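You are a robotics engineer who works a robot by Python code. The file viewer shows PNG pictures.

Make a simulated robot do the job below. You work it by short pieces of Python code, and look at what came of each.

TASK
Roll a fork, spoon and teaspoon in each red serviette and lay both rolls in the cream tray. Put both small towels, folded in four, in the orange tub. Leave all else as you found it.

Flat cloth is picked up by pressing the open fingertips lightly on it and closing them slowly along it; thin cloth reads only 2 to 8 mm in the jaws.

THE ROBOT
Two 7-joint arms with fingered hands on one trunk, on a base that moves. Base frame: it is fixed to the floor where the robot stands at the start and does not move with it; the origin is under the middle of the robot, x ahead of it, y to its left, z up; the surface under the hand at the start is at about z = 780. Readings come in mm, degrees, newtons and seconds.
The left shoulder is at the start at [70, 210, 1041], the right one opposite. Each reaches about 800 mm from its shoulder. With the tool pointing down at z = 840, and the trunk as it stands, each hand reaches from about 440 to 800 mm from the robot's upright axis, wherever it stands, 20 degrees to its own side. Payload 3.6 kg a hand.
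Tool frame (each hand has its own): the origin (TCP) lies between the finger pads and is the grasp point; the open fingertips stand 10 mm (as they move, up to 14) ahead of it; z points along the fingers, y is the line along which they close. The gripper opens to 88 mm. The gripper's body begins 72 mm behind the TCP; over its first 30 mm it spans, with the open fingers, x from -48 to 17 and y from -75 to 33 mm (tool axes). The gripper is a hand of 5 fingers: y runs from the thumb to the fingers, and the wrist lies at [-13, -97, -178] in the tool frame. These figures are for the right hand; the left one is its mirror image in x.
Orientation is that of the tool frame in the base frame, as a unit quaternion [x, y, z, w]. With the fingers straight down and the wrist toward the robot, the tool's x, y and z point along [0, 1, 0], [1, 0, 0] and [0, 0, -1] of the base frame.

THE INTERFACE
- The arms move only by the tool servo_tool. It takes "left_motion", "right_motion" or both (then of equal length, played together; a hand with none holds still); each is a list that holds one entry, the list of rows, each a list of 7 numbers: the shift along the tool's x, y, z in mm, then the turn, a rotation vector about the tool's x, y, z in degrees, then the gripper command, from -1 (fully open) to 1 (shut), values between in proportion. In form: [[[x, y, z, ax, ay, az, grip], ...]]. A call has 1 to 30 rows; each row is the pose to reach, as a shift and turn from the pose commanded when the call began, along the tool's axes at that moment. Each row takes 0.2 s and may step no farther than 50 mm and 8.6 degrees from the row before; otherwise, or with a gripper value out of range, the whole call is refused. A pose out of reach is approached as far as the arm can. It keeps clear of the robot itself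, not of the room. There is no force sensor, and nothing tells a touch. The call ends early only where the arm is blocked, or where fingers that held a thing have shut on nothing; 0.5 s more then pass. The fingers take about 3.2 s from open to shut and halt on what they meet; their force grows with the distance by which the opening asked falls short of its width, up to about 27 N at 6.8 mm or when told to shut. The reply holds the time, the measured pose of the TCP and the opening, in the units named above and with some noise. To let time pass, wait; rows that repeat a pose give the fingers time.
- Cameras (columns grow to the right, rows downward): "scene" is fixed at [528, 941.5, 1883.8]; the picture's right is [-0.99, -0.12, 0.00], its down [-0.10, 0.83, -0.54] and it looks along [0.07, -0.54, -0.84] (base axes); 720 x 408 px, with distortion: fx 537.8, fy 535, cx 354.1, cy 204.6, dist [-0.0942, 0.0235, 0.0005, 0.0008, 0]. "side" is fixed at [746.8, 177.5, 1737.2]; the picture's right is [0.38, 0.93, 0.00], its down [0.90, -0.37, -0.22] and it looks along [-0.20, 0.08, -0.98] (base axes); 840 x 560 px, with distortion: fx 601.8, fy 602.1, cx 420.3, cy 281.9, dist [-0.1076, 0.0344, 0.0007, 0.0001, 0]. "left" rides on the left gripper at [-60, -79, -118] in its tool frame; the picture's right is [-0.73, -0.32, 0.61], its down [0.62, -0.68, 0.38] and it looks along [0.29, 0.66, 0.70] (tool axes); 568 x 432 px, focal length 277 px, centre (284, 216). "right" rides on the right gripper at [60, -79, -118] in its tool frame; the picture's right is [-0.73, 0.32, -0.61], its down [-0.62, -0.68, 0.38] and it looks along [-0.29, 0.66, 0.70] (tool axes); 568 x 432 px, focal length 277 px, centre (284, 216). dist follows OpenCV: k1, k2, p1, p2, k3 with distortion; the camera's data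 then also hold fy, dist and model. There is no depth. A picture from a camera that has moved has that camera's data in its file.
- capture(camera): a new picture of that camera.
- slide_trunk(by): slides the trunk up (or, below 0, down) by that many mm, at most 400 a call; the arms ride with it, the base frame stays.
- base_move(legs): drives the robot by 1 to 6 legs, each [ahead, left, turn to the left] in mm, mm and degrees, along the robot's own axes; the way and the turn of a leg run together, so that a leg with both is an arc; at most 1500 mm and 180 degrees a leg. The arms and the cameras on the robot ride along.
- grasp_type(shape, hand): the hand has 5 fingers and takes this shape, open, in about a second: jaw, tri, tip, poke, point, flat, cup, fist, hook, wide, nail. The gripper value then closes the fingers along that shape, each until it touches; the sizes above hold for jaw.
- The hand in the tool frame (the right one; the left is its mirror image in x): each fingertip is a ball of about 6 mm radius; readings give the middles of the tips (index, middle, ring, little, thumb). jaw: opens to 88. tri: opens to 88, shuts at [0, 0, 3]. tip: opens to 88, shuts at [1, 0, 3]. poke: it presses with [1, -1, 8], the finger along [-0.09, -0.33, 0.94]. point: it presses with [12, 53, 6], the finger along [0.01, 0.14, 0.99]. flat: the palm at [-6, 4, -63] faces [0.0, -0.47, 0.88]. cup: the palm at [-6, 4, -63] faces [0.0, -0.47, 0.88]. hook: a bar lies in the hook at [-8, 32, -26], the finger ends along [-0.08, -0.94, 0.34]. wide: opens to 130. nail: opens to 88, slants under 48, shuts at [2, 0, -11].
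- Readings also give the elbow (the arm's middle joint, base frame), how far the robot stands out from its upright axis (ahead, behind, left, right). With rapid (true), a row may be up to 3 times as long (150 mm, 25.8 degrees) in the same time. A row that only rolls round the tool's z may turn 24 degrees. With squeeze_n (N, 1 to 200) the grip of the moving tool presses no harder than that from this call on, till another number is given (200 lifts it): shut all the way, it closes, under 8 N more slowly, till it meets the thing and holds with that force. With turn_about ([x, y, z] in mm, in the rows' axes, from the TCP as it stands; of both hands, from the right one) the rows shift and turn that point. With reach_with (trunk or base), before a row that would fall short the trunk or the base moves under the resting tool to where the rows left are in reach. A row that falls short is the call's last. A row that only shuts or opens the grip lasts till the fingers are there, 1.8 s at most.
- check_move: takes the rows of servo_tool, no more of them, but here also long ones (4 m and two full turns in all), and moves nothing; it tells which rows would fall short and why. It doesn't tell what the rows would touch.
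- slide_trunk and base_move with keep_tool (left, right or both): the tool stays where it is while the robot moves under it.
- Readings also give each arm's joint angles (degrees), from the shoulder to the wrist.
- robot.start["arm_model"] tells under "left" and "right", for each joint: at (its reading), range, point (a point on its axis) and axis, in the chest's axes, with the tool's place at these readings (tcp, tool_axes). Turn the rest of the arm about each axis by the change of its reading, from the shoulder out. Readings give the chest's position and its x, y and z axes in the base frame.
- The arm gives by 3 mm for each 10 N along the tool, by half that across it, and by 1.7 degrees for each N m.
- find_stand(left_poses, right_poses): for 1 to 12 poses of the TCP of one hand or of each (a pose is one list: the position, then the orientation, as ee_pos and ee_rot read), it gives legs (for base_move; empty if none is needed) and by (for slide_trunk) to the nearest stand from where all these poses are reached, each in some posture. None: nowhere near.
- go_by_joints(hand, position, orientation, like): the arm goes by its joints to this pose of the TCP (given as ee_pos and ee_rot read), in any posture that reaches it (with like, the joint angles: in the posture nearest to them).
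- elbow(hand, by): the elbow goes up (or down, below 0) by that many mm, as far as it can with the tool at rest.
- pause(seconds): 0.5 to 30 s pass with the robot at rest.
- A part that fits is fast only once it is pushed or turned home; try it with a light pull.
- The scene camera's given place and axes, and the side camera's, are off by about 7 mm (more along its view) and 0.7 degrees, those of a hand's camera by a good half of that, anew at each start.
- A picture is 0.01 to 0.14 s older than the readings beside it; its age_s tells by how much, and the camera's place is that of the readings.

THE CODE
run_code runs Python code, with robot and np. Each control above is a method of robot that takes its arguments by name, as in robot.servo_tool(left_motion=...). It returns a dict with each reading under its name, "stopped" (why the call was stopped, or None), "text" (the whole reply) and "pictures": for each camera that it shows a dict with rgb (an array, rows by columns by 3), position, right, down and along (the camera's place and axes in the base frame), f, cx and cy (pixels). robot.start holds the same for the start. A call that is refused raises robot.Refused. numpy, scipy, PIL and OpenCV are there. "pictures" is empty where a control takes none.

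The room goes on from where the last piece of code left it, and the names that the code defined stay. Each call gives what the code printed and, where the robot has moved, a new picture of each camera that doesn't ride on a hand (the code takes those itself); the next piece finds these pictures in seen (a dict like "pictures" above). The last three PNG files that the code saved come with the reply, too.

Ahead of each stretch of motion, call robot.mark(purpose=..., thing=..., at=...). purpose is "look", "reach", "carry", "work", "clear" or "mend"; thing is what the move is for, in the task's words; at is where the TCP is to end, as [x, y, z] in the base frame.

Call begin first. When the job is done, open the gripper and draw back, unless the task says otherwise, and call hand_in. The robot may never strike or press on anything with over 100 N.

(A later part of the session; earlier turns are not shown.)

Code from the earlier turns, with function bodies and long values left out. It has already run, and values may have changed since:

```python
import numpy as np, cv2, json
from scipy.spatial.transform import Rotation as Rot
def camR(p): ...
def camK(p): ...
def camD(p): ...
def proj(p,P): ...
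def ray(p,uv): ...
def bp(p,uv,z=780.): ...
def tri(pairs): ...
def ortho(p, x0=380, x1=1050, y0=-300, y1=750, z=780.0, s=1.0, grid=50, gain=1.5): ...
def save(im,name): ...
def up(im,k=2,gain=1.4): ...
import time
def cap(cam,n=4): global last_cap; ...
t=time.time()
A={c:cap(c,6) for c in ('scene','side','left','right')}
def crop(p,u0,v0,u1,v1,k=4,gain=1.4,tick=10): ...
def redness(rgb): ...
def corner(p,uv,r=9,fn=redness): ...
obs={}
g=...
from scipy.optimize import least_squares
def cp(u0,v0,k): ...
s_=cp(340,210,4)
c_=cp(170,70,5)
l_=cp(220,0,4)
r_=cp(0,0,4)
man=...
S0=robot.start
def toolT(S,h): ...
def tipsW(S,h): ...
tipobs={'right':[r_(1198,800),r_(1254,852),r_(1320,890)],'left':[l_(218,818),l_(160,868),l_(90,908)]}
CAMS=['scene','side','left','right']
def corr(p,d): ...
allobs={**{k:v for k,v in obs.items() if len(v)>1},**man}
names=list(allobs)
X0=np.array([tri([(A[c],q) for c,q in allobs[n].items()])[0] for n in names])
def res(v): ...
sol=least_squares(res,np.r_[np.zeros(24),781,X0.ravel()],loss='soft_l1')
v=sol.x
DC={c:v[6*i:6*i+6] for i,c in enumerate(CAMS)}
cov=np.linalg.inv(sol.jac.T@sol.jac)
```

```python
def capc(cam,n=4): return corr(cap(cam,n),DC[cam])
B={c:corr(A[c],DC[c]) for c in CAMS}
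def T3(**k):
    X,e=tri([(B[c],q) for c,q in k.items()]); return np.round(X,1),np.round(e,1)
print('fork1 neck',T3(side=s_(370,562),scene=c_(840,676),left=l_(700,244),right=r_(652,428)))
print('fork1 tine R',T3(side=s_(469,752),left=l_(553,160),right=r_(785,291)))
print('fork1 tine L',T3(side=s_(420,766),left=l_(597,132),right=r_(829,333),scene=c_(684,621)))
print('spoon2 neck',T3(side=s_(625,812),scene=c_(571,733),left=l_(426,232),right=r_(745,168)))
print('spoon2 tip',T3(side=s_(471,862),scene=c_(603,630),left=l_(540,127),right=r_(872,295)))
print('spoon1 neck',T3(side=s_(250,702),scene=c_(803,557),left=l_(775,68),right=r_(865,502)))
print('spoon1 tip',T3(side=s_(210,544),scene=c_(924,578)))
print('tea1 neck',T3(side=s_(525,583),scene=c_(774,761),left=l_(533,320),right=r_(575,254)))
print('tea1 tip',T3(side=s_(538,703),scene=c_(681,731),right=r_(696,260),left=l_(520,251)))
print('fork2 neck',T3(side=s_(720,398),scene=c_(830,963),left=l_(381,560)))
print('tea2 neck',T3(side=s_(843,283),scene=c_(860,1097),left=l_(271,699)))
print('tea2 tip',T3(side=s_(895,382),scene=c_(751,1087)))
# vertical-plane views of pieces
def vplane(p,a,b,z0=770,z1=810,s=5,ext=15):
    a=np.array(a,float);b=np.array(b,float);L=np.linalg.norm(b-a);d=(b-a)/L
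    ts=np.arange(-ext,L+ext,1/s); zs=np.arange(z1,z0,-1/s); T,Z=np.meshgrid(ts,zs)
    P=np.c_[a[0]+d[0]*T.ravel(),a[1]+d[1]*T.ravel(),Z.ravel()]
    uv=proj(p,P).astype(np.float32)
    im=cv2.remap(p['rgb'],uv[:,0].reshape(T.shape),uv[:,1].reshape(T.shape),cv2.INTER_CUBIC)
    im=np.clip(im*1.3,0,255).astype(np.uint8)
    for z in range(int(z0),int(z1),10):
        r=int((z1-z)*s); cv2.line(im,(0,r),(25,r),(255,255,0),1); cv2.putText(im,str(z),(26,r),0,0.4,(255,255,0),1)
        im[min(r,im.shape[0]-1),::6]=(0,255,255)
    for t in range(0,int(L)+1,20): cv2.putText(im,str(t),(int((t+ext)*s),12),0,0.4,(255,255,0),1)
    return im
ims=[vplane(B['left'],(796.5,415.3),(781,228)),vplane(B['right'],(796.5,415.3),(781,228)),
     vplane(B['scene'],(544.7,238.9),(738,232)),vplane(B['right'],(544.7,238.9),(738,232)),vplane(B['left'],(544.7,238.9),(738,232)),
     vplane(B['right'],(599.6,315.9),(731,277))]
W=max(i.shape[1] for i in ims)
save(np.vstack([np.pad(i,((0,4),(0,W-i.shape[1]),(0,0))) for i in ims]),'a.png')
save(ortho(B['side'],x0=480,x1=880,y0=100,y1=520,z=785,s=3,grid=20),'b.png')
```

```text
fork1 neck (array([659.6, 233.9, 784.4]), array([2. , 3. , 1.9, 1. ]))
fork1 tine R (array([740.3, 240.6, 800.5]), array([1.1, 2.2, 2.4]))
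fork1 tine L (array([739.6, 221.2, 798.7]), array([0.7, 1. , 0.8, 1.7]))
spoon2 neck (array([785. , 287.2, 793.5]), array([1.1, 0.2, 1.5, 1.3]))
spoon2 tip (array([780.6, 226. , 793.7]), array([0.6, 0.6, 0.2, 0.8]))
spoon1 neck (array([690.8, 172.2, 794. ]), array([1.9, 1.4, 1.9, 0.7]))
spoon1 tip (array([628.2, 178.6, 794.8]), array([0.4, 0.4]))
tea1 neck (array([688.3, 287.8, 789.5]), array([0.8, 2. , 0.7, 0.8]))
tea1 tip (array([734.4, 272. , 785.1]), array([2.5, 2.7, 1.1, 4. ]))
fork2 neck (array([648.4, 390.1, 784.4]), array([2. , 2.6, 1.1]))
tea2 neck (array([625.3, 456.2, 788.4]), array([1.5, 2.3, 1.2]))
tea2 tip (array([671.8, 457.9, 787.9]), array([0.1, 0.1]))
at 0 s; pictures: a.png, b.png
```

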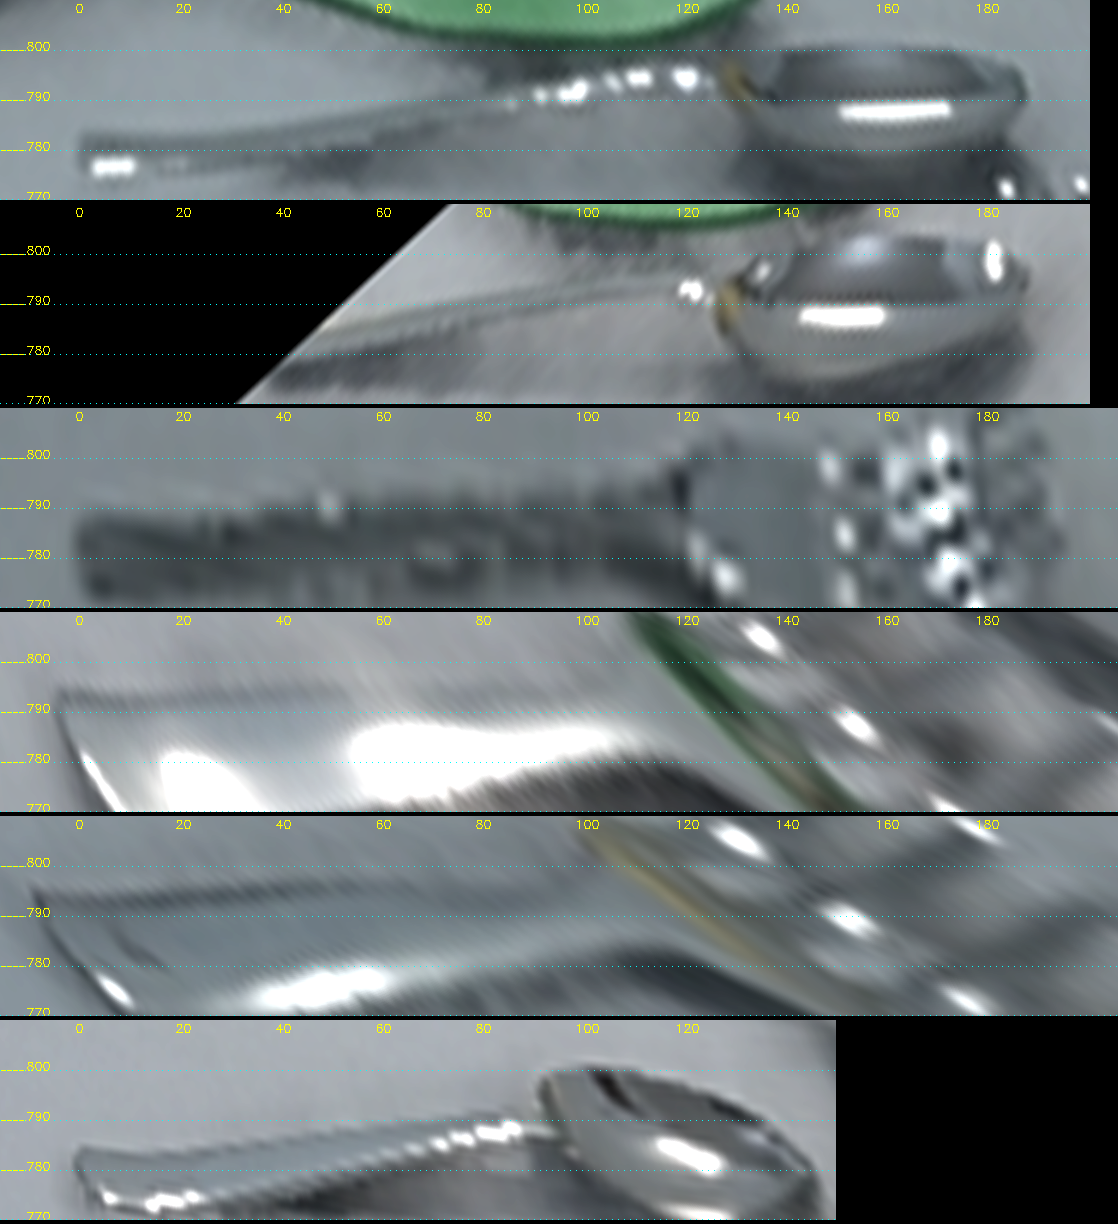

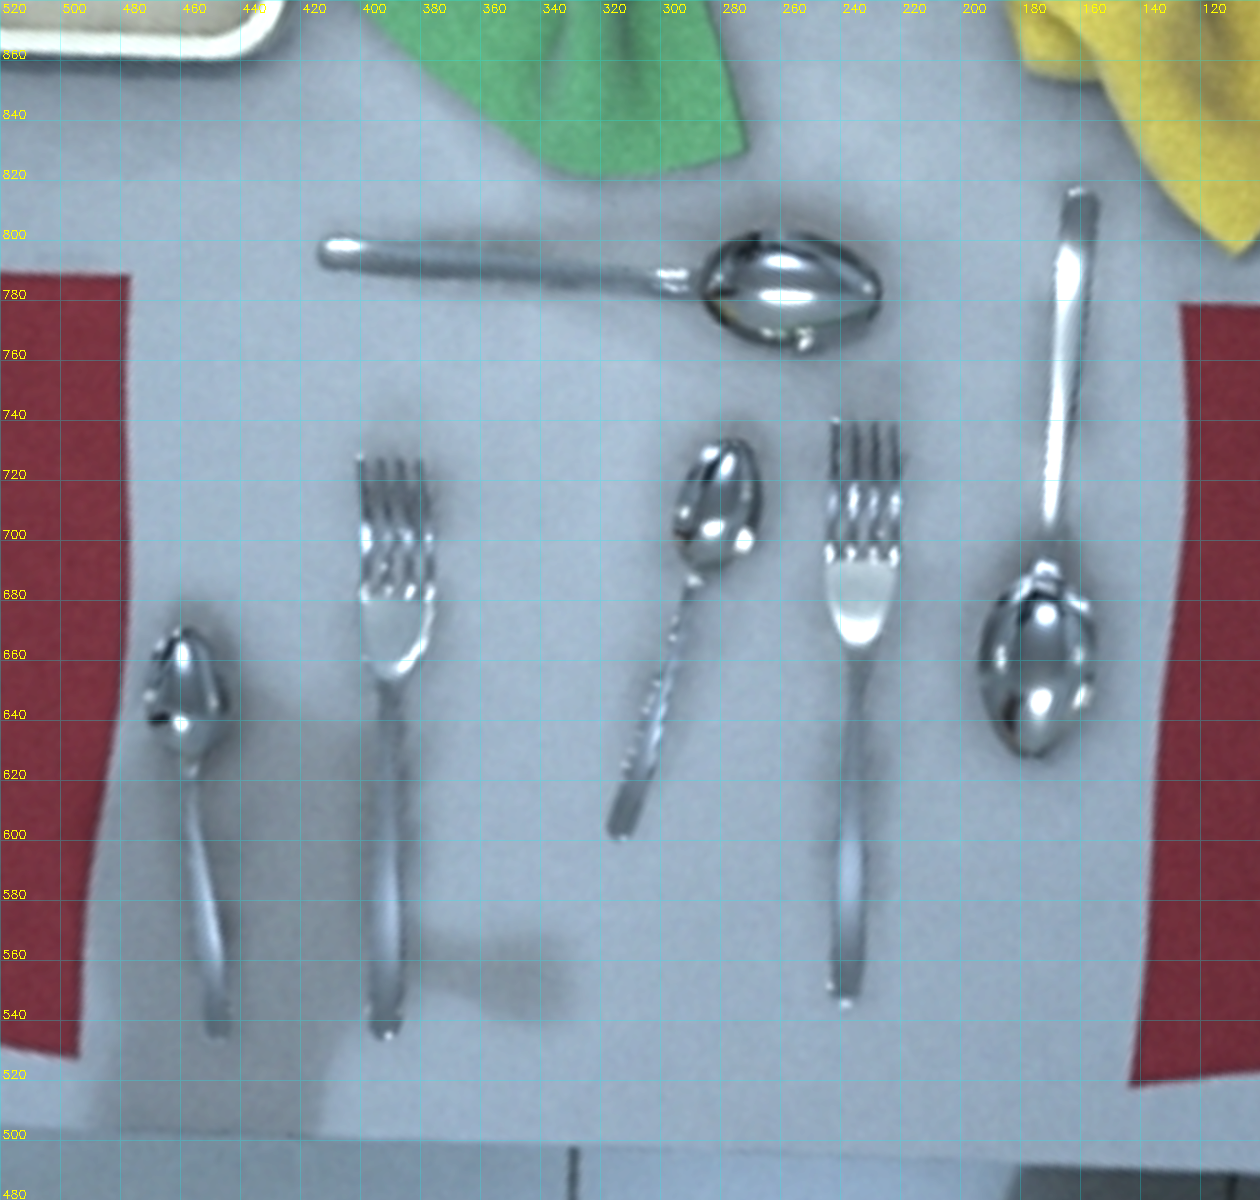

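```python
AM=robot.start['arm_model']
def fk(h,q,pts=False):
    m=AM[h]; R=np.eye(3); t=np.zeros(3); P=[];Ax=[]
    for i in range(7):
        a=np.array(m['axis'][i]); a=a/np.linalg.norm(a); p=np.array(m['point'][i])
        P.append(R@p+t); Ax.append(R@a)
        Ri=Rot.from_rotvec(a*np.radians(q[i]-m['at'][i])).as_matrix()
        t=R@(p-Ri@p)+t; R=R@Ri
    pos=R@np.array(m['tcp'])+t; Rt=R@np.array(m['tool_axes']).T
    return (pos,Rt,np.array(P),np.array(Ax)) if pts else (pos,Rt)
R0=np.array([[0,1,0],[1,0,0],[0,0,-1.]]).T
def ori(yaw=0,phi=0,roll=0):
    # yaw about base z; phi>0: wrist leans to the fingers' side; roll about the closing line
    return Rot.from_euler('z',yaw,degrees=True).as_matrix()@Rot.from_euler('x',roll,degrees=True).as_matrix()@Rot.from_euler('y',phi,degrees=True).as_matrix()@R0
def ik(h,pos,R,base=(0,0,0),cz=1040.6,q0=None,tries=1):
    Rb=Rot.from_euler('z',base[2],degrees=True).as_matrix()
    p=Rb.T@(np.array(pos,float)-[base[0],base[1],cz])-[1.8,1.8,0]; Rr=Rb.T@R
    rg=np.array(AM[h]['range']); lo,hi=rg[:,0]+3,rg[:,1]-3; mid=(lo+hi)/2; best=None
    for k in range(tries):
        qs=np.clip(np.array(q0 if (q0 is not None and k==0) else (AM[h]['at'] if k==0 else np.random.uniform(lo,hi)),float),lo+.1,hi-.1)
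        def f(q):
            a,b=fk(h,q); return np.r_[a-p,5*np.degrees(Rot.from_matrix(b@Rr.T).as_rotvec()),0.3*((q-mid)/(hi-lo)*2)**3]
        s=least_squares(f,qs,bounds=(lo,hi),max_nfev=60); e=np.linalg.norm(s.fun[:6])
        if best is None or s.cost<best[2]: best=(s.x,e,s.cost)
    return np.round(best[0]),round(best[1],1)
print(ori(0,30)[:,2], fk('left',AM['left']['at'])[1].round(2))
for h in ('left','right'):
    P=fk(h,AM[h]['at'],True)[2]; print(h,np.linalg.norm(P[3]-P[1]),np.linalg.norm(P[5]-P[3]))
save(np.hstack([ortho(B['side'],x0=740,x1=1120,y0=-200,y1=120,z=835,s=2,grid=20),ortho(B['scene'],x0=740,x1=1120,y0=-200,y1=120,z=835,s=2,grid=20)]),'a.png')
save(np.hstack([ortho(B['side'],x0=820,x1=1120,y0=400,y1=800,z=808,s=2,grid=20,gain=1.1),ortho(B['scene'],x0=820,x1=1120,y0=400,y1=800,z=808,s=2,grid=20,gain=1.1)]),'b.png')
save(np.hstack([crop(A['scene'],390,40,510,150,7,2.0),crop(A['scene'],430,180,550,290,7,2.0)]),'c.png')
```

```text
[-0.5        0.        -0.8660254] [[-0.  1.  0.]
 [ 1.  0.  0.]
 [ 0.  0. -1.]]
left 308.1606886025536 292.7423098904564
right 308.1737334686394 292.6619380787327
at 0 s; pictures: a.png, b.png, c.png
```

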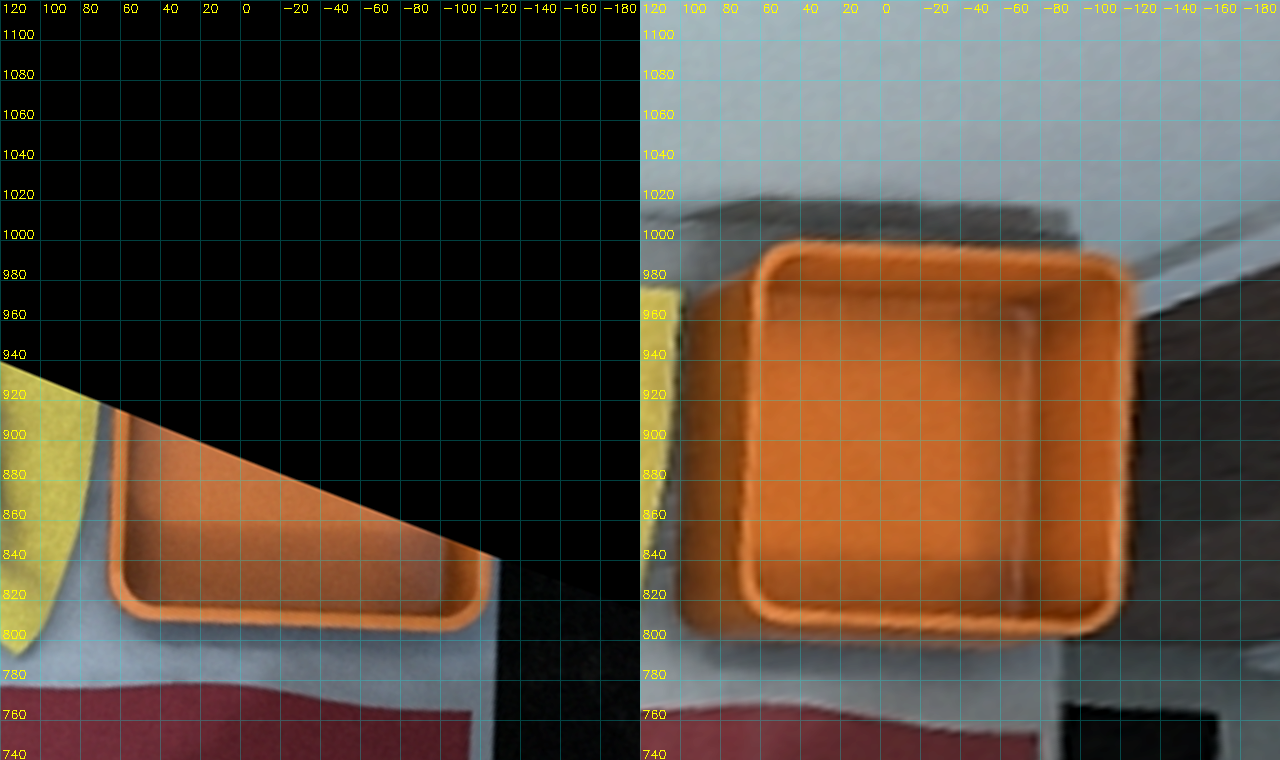

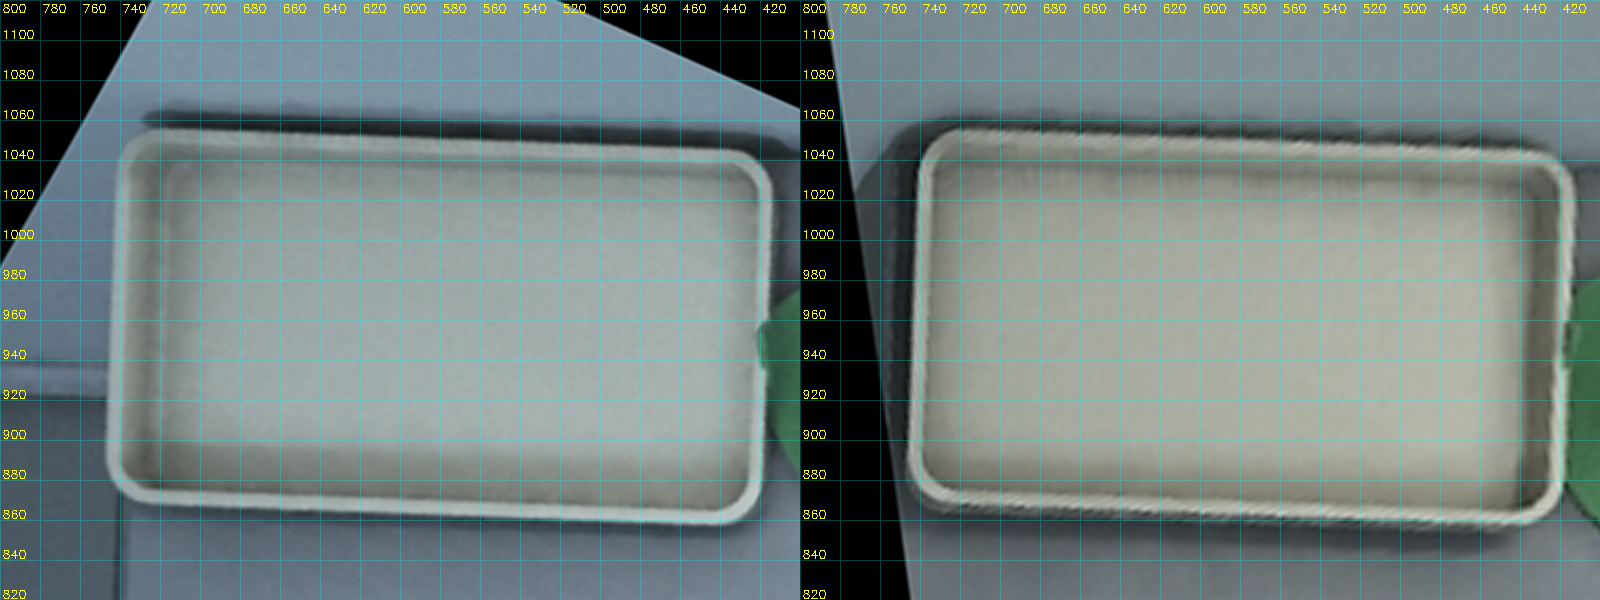

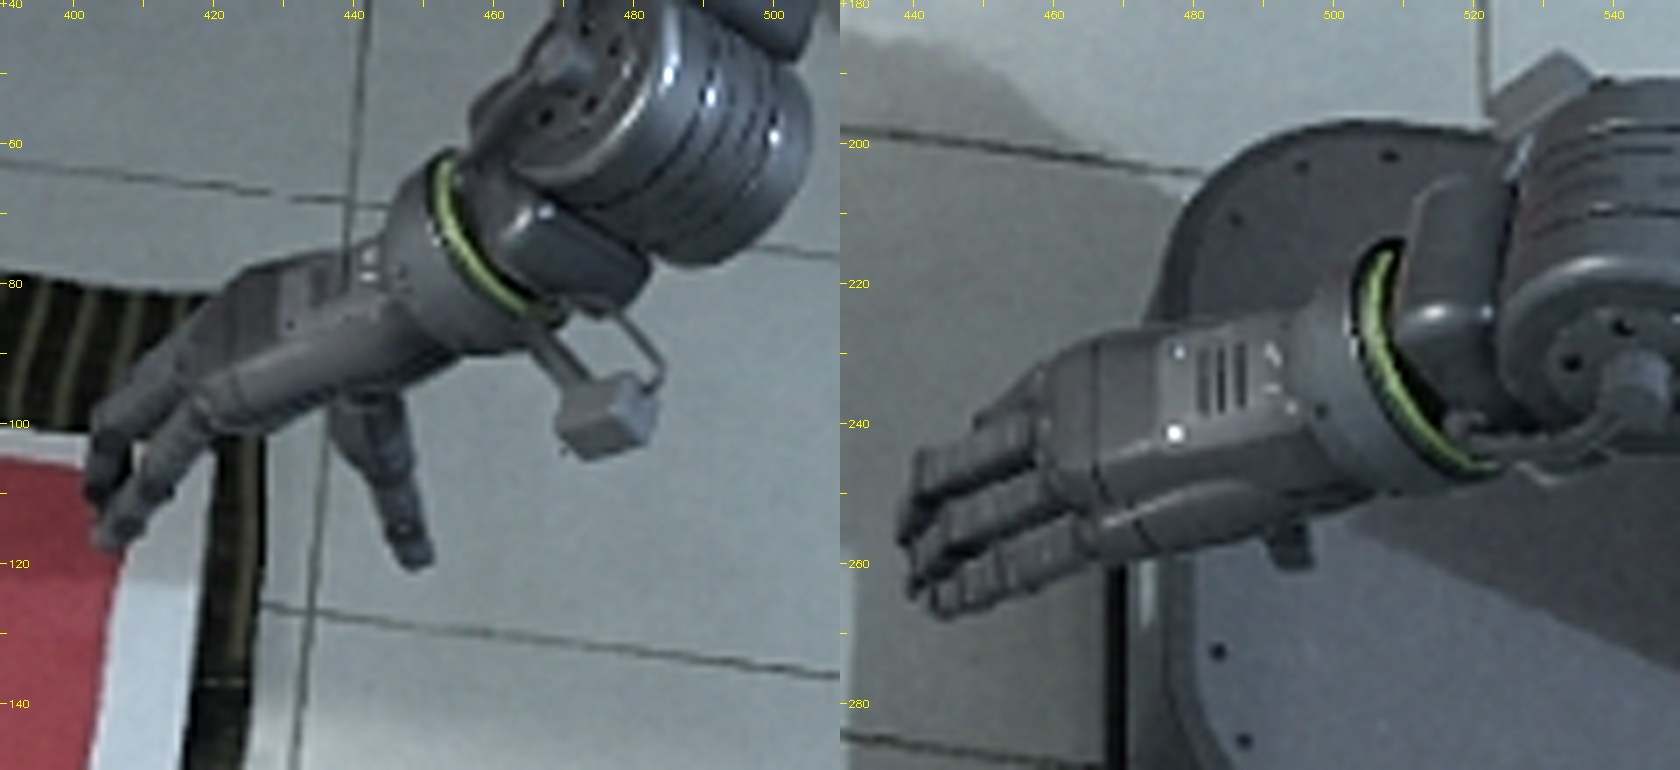

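```python
tests=[('left','fork1',(632,235,790),ori(-92)),('left','tea1',(664,295,790),ori(-108)),('left','place',(592,10,795),ori(-3)),
('right','spoon1',(722,169,793),ori(84)),('right','placeS',(592,20,800),ori(-3)),
('left','spoon1',(722,169,793),ori(-96)),('right','fork1',(632,235,790),ori(88)),('right','tea1',(664,295,790),ori(72)),
('left','near',(525,95,790),ori(-8)),('right','near',(518,-75,790),ori(2)),
('left','flap',(615,92,815),ori(-8,35)),('right','flap',(608,-78,815),ori(2,35)),
('left','far',(768,85,790),ori(-8)),('right','far',(758,-85,790),ori(2)),
('left','tail',(500,97,795),ori(-8,-20)),('right','tail',(493,-73,795),ori(2,-20))]
for base in [(70,20,0),(110,20,0)]:
    print(base)
    for h,n,p,R in tests: print('  ',h,n,ik(h,p,R,base,tries=2))
```

```text
(70, 20, 0)
   left fork1 (array([ 85.,  45., -96.,  70., 127., -68., -77.]), np.float64(0.0))
   left tea1 (array([  99.,   32., -135.,   46.,  161.,  -78., -114.]), np.float64(15.9))
   left place (array([-63., 144.,  53., 122.,  54., -49.,  99.]), np.float64(111.3))
   right spoon1 (array([ 83., -19., -93.,  11., 122., -60., -64.]), np.float64(35.9))
   right placeS (array([ 108.,   13., -122.,  104.,   60.,  -64.,  106.]), np.float64(0.0))
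   left spoon1 (array([-63., 144.,  37.,  81., -15.,  44.,  85.]), np.float64(110.5))
   right fork1 (array([ 81., -20., -90.,  26., 112., -57., -51.]), np.float64(6.6))
   right tea1 (array([ 81., -20., -90.,  34.,  96., -45., -23.]), np.float64(46.4))
   left near (array([-63., 144.,  47., 130.,  46., -54., 104.]), np.float64(30.7))
   right near (array([ 108.,   35., -125.,  130.,   45.,  -67.,  107.]), np.float64(0.0))
   left flap (array([ 103.,   17., -117.,   73.,  109.,  -71.,   42.]), np.float64(0.0))
   right flap (array([ 106.,   21., -121.,   78.,  110.,  -68.,   47.]), np.float64(0.0))
   left far (array([ 61.,   7., -43.,  58.,  26., -71.,  24.]), np.float64(0.0))
   right far (array([ 86.,  22., -97.,  66.,  61., -55.,  53.]), np.float64(0.0))
   left tail (array([ -8., -13., -20., 140., -17., -78.,  -3.]), np.float64(0.0))
   right tail (array([ 118.,   19., -144.,  141.,   22.,  -78.,  141.]), np.float64(13.5))
(110, 20, 0)
   left fork1 (array([ 84.,  53., -95.,  84., 123., -65., -72.]), np.float64(0.0))
   left tea1 (array([  97.,   41., -123.,   57.,  149.,  -78., -107.]), np.float64(0.0))
   left place (array([ 115.,    9., -129.,  112.,   59.,  -57.,  114.]), np.float64(0.0))
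   right spoon1 (array([ 82., -20., -87.,  11., 115., -63., -62.]), np.float64(5.9))
   right placeS (array([ 112.,   12., -125.,  113.,   60.,  -65.,  115.]), np.float64(0.0))
   left spoon1 (array([ 85.,  27., -96.,  48., 129., -74., -83.]), np.float64(0.0))
   right fork1 (array([ 83., -12., -94.,  48., 108., -52., -36.]), np.float64(0.0))
   right tea1 (array([ 80., -20., -90.,  39.,  91., -47., -17.]), np.float64(24.8))
   left near (array([ 111.,   31., -128.,  135.,   43.,  -66.,  112.]), np.float64(0.0))
   right near (array([ 112.,   32., -130.,  138.,   43.,  -69.,  117.]), np.float64(0.0))
   left flap (array([ 105.,   22., -116.,   86.,  104.,  -70.,   50.]), np.float64(0.0))
   right flap (array([ 109.,   26., -122.,   90.,  107.,  -66.,   55.]), np.float64(0.0))
   left far (array([-63., 144.,  46., 102.,  62., -33.,  78.]), np.float64(114.7))
   right far (array([  90.,   28., -103.,   80.,   58.,  -56.,   64.]), np.float64(0.0))
   left tail (array([-17., -20., -20., 141., 160.,  72., 169.]), np.float64(26.9))
   right tail (array([ 121.,    8., -144.,  141.,   31.,  -78.,  150.]), np.float64(39.4))
at 0 s; pictures: none, as the robot has not moved
```

```python
from scipy.interpolate import PchipInterpolator
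def eul(R):
    a=Rot.from_matrix(R@R0.T).as_euler('ZXY',degrees=True); return np.array([a[0],a[2],a[1]])  # yaw,phi,roll
assert np.allclose(eul(ori(30,20,10)),[30,20,10])
def meas(S,h):
    p,R=toolT(S,h); return np.r_[p,eul(R),S[h+'_grip_width']]
S=robot.start
CMD={h:np.r_[meas(S,h)[:6],88.] for h in ('left','right')}
def W(x,y,z,yaw=0,phi=0,roll=0,g=88): return np.array([x,y,z,yaw,phi,roll,g],float)
def rowsof(c0,seq):
    Rc=ori(*c0[3:6]); out=[]
    for w in seq:
        d=Rc.T@(w[:3]-c0[:3]); rv=np.degrees(Rot.from_matrix(Rc.T@ori(*w[3:6])).as_rotvec())
        out.append([round(float(a),3) for a in np.r_[d,rv,np.clip(1-2*w[6]/88,-1,1)]])
    return out
def ang(a,b): return np.degrees(Rot.from_matrix(ori(*a[3:6]).T@ori(*b[3:6])).magnitude())
def plan(paths,step=32,astep=6,n=None,start=None):
    st=start or CMD
    m=len(next(iter(paths.values()))); steps=np.broadcast_to(step,(m,))
    K={h:np.array([st[h]]+list(p)) for h,p in paths.items()}
    ns=[max(1,int(np.ceil(max(max(np.linalg.norm(k[i+1,:3]-k[i,:3])/steps[i],ang(k[i],k[i+1])/astep) for k in K.values())-1e-6))) for i in range(m)]
    if n is not None: ns=[a if b is None else b for a,b in zip(ns,n)]
    for it in range(40):
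        t=np.r_[0,np.cumsum(ns)]; out={}; bad=None
        for h,k in K.items():
            q=PchipInterpolator(t,k)(np.arange(t[-1]+1)) if m>1 else k[0]+(k[1]-k[0])*(np.arange(t[-1]+1)/t[-1])[:,None]
            for j in range(1,len(q)):
                if np.linalg.norm(q[j,:3]-q[j-1,:3])>48 or ang(q[j],q[j-1])>8.3: bad=np.searchsorted(t,j)-1
            out[h]=q[1:]
        if bad is None: return out
        ns[bad]+=1
    raise Exception('plan')
def show(S):
    for h in ('left','right'):
        m=meas(S,h); print(f" {h}: {np.round(m,1).tolist()} err {np.round(m[:6]-CMD[h][:6],1).tolist()} j {np.round(S[h+'_joint angles']).astype(int).tolist()}")
    print(' t',S['time_s'],'base',S['robot x, y, heading'],'chest z',S['chest position'][2],'stopped:',S['stopped'])
def run(seqs,quiet=False,**kw):
    global S
    N=len(next(iter(seqs.values()))); k=int(np.ceil(N/30)); sz=int(np.ceil(N/k))
    for i in range(0,N,sz):
        args={h+'_motion':[rowsof(CMD[h],q[i:i+sz])] for h,q in seqs.items()}
        S=robot.servo_tool(**args,**kw)
        for h,q in seqs.items(): CMD[h]=q[min(i+sz,N)-1].copy()
        far=any(np.linalg.norm(meas(S,h)[:3]-CMD[h][:3])>12 or ang(meas(S,h),CMD[h])>6 for h in seqs)
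        if S['stopped'] or far:
            print(S['text']); 
            for h in seqs: CMD[h][:6]=meas(S,h)[:6]
            raise Exception('stopped')
    if not quiet: show(S)
    return S
def go(left=None,right=None,step=32,astep=6,n=None,quiet=False,**kw):
    paths={h:p for h,p in (('left',left),('right',right)) if p is not None}
    return run(plan(paths,step,astep,n),quiet,**kw)
def check(left=None,right=None,shift=(0,0,0)):
    args={}
    for h,p in (('left',left),('right',right)):
        if p is not None: args[h+'_motion']=[rowsof(CMD[h],[w-np.r_[shift,0,0,0,0] for w in p])]
    r=robot.check_move(**args); print(r['text'])
def sync():
    for h in CMD: CMD[h][:6]=meas(S,h)[:6]
def drive(dx,dy,dth=0,**kw):
    global S
    S=robot.base_move(legs=[[dx,dy,dth]],**kw); sync(); show(S)
def off(w,dx=0,dy=0,dz=0,g=None,yaw=None,phi=None,roll=None):
    w=np.array(w,float).copy(); w[:3]+=[dx,dy,dz]
    for i,a in ((6,g),(3,yaw),(4,phi),(5,roll)):
        if a is not None: w[i]=a
    return w
for sh in [(135,45,0)]:
    check(left=[W(633,236,850,-92),W(633,236,789,-92),W(633,236,850,-92),W(592,3,850,-3),W(592,3,792,-3),W(592,3,860,-3),W(666,294,850,-108),W(666,294,789,-108),W(666,294,850,-108),W(592,17,850,-3)],shift=sh)
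    check(right=[W(620,-200,920,20),W(716,170,850,84),W(716,170,792,84),W(716,170,850,84),W(592,11,850,-3),W(592,11,800,-3)],shift=sh)
```

```text
left hand would fall short: row 4, 5, 6, 7, 10 (row 4: the arm would meet the other arm; short by 111.0 mm and 41.0 degrees; the last pose is in reach with the trunk moved by 50.0 mm; with reach_with the robot looks for a place from which the rows are in reach)
left fingertips at the last pose, as now bent (base frame): [[505.0, -36.0, 849.0], [506.0, -23.0, 848.0], [507.0, -9.0, 851.0], [506.0, 5.0, 867.0], [406.0, -26.0, 850.0]]
every row is in reach
right fingertips at the last pose, as now bent (base frame): [[505.0, -32.0, 799.0], [506.0, -46.0, 798.0], [505.0, -60.0, 801.0], [502.0, -73.0, 817.0], [406.0, -32.0, 799.0]]
at 0 s; pictures: scene, side
```

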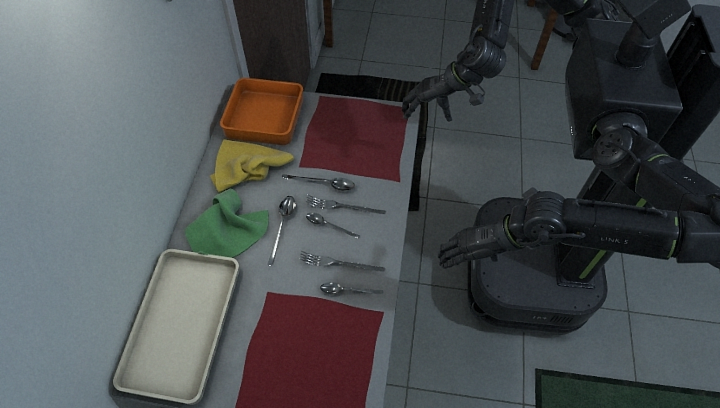

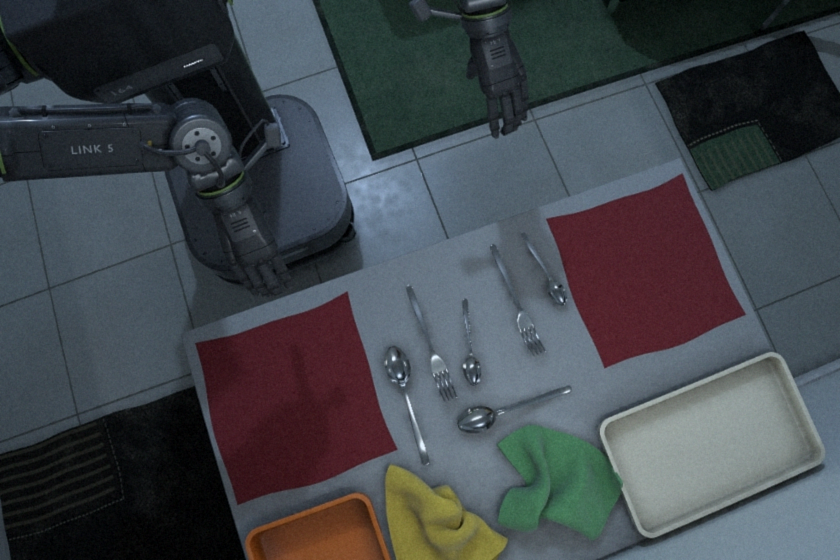

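```python
robot.mark(purpose='reach',thing='fork',at=[633,236,790])
drive(135,45)
go(left=[W(625,270,880,-80,g=34),W(633,236,822,-92,g=26)],right=[W(630,-150,925,35,g=34),W(640,-190,915,45,g=26)],astep=7)
print(S['left_fingertips'],S['right_fingertips'])
C={c:capc(c,2) for c in ('left','side','scene')}
def mark_tips(p,S,hands=('left','right'),k=2,gain=1.4,extra=None):
    im=up(p['rgb'],k,gain)
    for h in hands:
        for u in proj(p,tipsW(S,h)): cv2.circle(im,(int((u[0]+.5)*k),int((u[1]+.5)*k)),3,(0,255,0),-1)
    if extra is not None:
        for u in proj(p,extra): cv2.circle(im,(int((u[0]+.5)*k),int((u[1]+.5)*k)),3,(255,0,255),-1)
    return im
save(mark_tips(C['left'],S,('left',),extra=[[544.7,238.9,780.2],[633,235.7,785],[659.6,234.8,785]]),'a.png')
```

```text
left: [503.1, 473.5, 956.0, -0.2, 0.2, -0.0, 87.7] err [0.0, 0.0, 0.0, 0.0, 0.0, 0.0] j [38, 125, -39, 126, 105, -42, 16]
 right: [597.5, 118.6, 956.8, -0.3, 0.2, -0.1, 87.7] err [0.0, 0.0, 0.0, 0.0, 0.0, 0.0] j [131, 4, -113, 104, 89, -67, 99]
 t 2.1 base [129.2, 47.0, 0.0] chest z 1040.6 stopped: None
 left: [632.6, 235.1, 822.4, -91.9, 0.0, 0.2, 26.9] err [-0.4, -0.9, 0.4, 0.1, 0.0, 0.2] j [68, 53, -66, 93, 108, -75, -58]
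 right: [639.3, -190.5, 915.3, 45.1, -0.2, 0.2, 27.0] err [-0.7, -0.5, 0.3, 0.1, -0.2, 0.2] j [123, 65, -121, 109, 107, -48, -7]
 t 6.6 base [129.2, 47.0, 0.0] chest z 1040.6 stopped: None
[[-4.2, 19.4, 2.3], [9.8, 18.3, 3.4], [23.0, 19.7, -0.4], [36.0, 21.2, -9.4], [0.2, -20.5, 1.4]] [[5.1, 18.7, 2.8], [-9.8, 19.4, 2.1], [-22.7, 18.9, 0.6], [-36.0, 21.6, -9.9], [-0.1, -20.2, 1.3]]
at 7 s; pictures: scene, side, a.png
```

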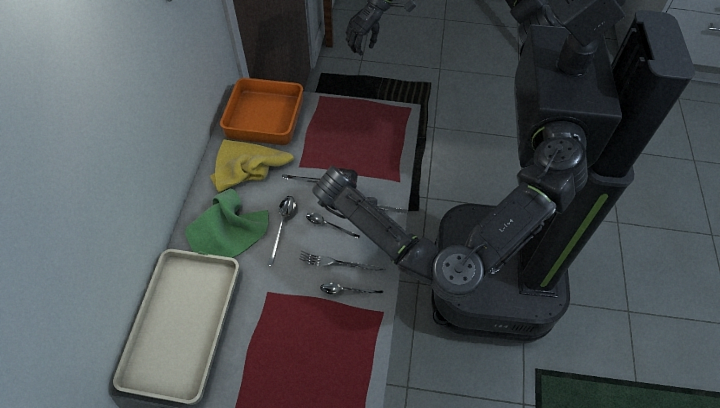

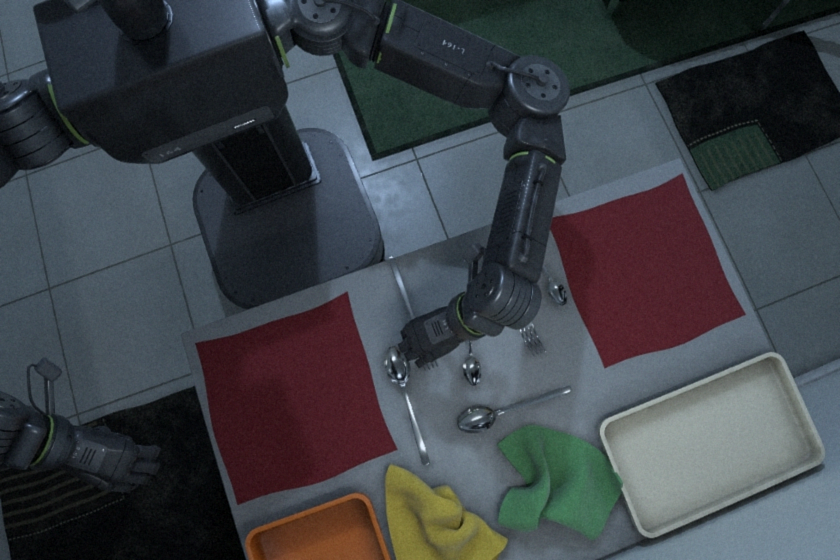

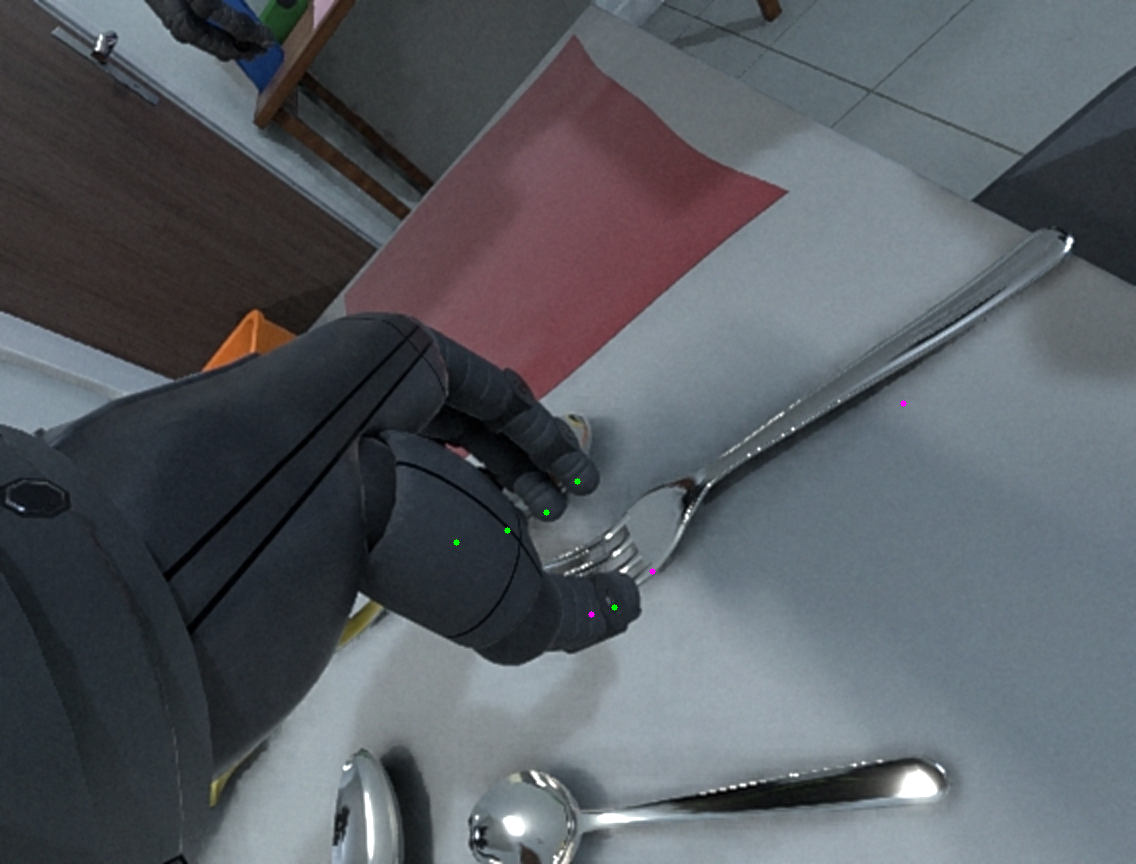

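```python
C2={c:capc(c,3) for c in ('left','side','scene','right')}
save(np.hstack([ortho(B['side'],x0=460,x1=860,y0=100,y1=500,z=785,s=2,grid=20),ortho(C2['side'],x0=460,x1=860,y0=100,y1=500,z=785,s=2,grid=20)]),'a.png')
save(np.hstack([ortho(C['left'],x0=460,x1=760,y0=120,y1=360,z=784,s=3,grid=20,gain=1.2),ortho(C2['left'],x0=460,x1=760,y0=120,y1=360,z=784,s=3,grid=20,gain=1.2)]),'b.png')
save(up(C2['right']['rgb'],2,1.2),'c.png')
print(S['text'])
```

```text
time_s: 6.6
left_ee_pos: [632.6, 235.1, 822.4]
left_ee_rot: [1.0, -0.017, 0.002, 0.0]
left_grip_width: 26.9
left_shape: jaw
left_fingertips: [[-4.2, 19.4, 2.3], [9.8, 18.3, 3.4], [23.0, 19.7, -0.4], [36.0, 21.2, -9.4], [0.2, -20.5, 1.4]]
left_joint angles: [68.3, 53.2, -66.5, 93.2, 108.0, -75.1, -57.6]
left_elbow: [396.0, 483.0, 976.0]
right_ee_pos: [639.3, -190.5, 915.3]
right_ee_rot: [0.382, 0.924, 0.002, -0.001]
right_grip_width: 27.0
right_shape: jaw
right_fingertips: [[5.1, 18.7, 2.8], [-9.8, 19.4, 2.1], [-22.7, 18.9, 0.6], [-36.0, 21.6, -9.9], [-0.1, -20.2, 1.3]]
right_joint angles: [123.0, 64.6, -120.9, 108.9, 107.0, -48.1, -7.0]
right_elbow: [335.0, -433.0, 1112.0]
left joints allow a turn about the tool's z of: [50.0, -190.0]
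right joints allow a turn about the tool's z of: [120.0, -60.0]
trunk travel left (down, up): [-577.0, 363.0]
robot x, y, heading: [129.2, 47.0, 0.0]
stands out: [570.0, 270.0, 510.0, 550.0]
chest position: [132.5, 44.0, 1040.6]
chest axes: [[1.0, -0.0033, -0.0027], [0.0033, 1.0, 0.0001], [0.0027, -0.0001, 1.0]]
at 7 s; pictures: a.png, b.png, c.png
```

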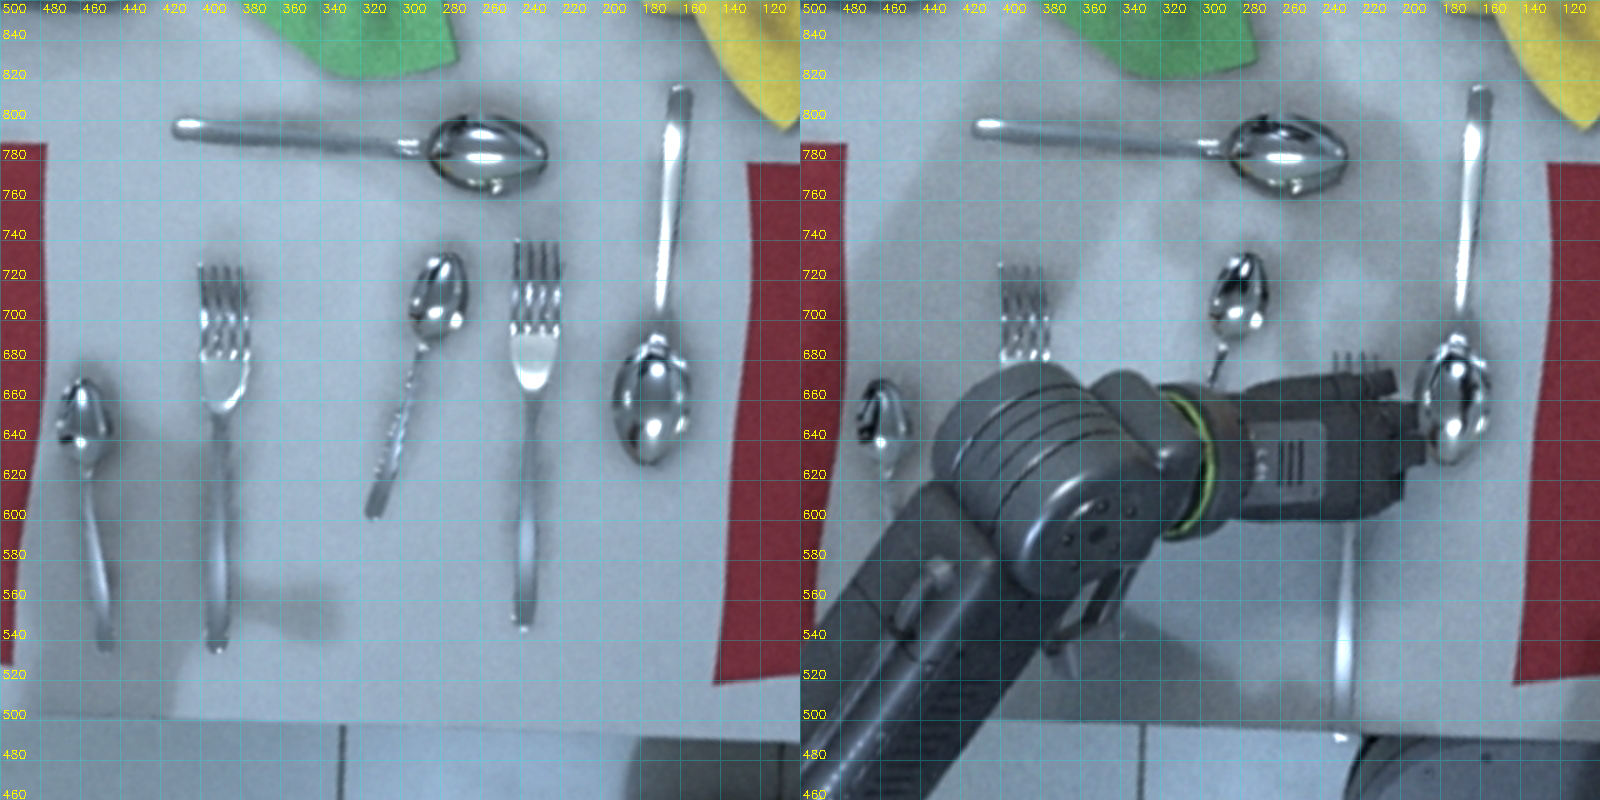

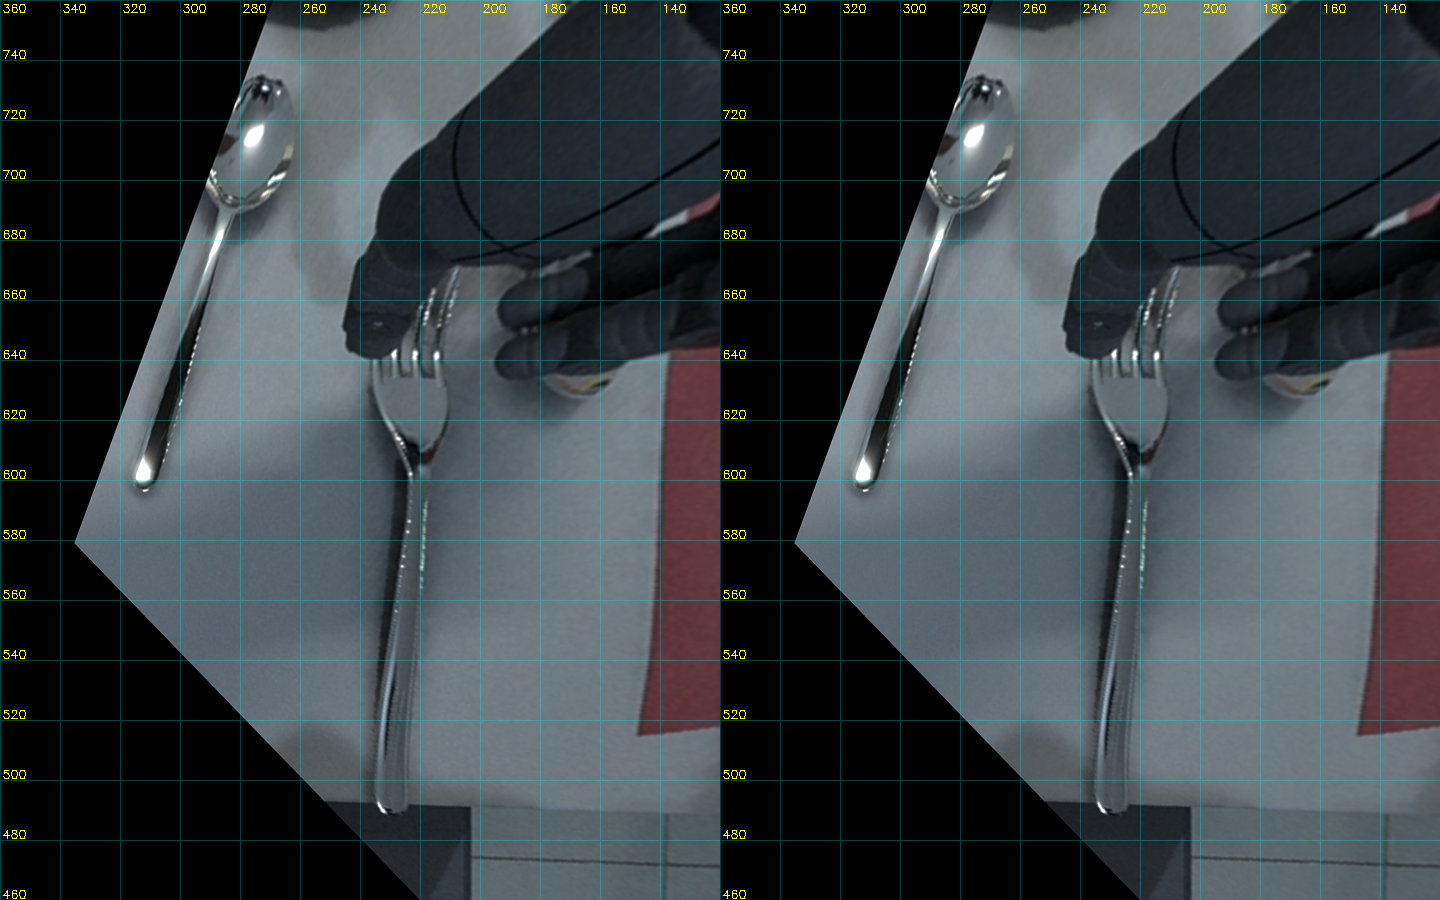

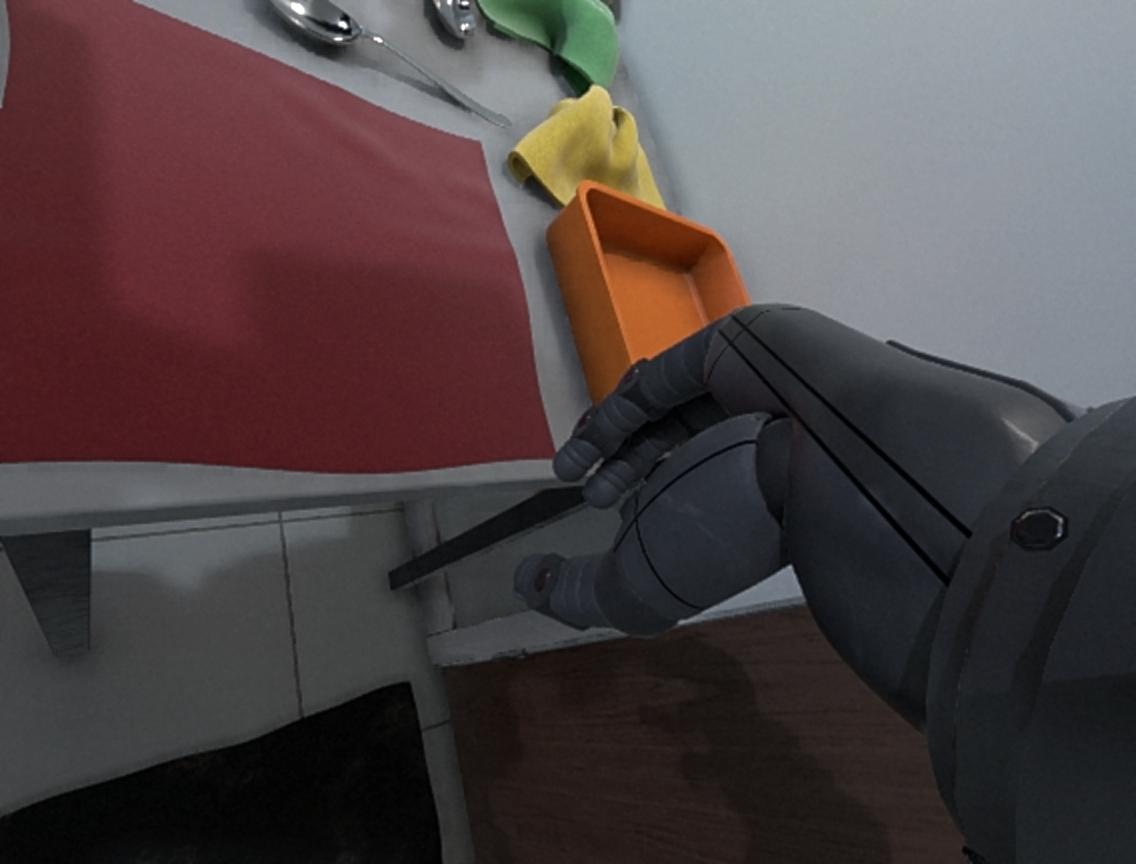

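```python
robot.mark(purpose='reach',thing='fork',at=[578,225,787])
go(left=[W(582,226,808,-92.7,g=26),W(578,225.3,794,-92.7,g=26),W(578,225.3,786.5,-92.7,g=26)],step=[28,10,4])
print(S['left_fingertips'])
p=capc('left',2); save(mark_tips(p,S,('left',),extra=[[488.5,229.8,780.2],[578,225.3,785]]),'a.png')
```

```text
left: [577.6, 224.4, 789.8, -92.5, 0.0, 0.3, 27.0] err [-0.4, -0.9, 3.3, 0.2, 0.0, 0.3] j [65, 60, -72, 107, 106, -66, -54]
 right: [639.3, -190.5, 915.5, 45.1, -0.2, 0.2, 27.0] err [-0.7, -0.5, 0.5, 0.1, -0.2, 0.2] j [123, 65, -121, 109, 107, -48, -7]
 t 7.9 base [129.2, 47.0, 0.0] chest z 1040.9 stopped: None
[[-4.2, 19.4, 2.3], [9.8, 18.3, 3.4], [23.0, 19.7, -0.4], [36.0, 21.2, -9.4], [-0.2, -19.9, 1.3]]
at 8 s; pictures: scene, side, a.png
```

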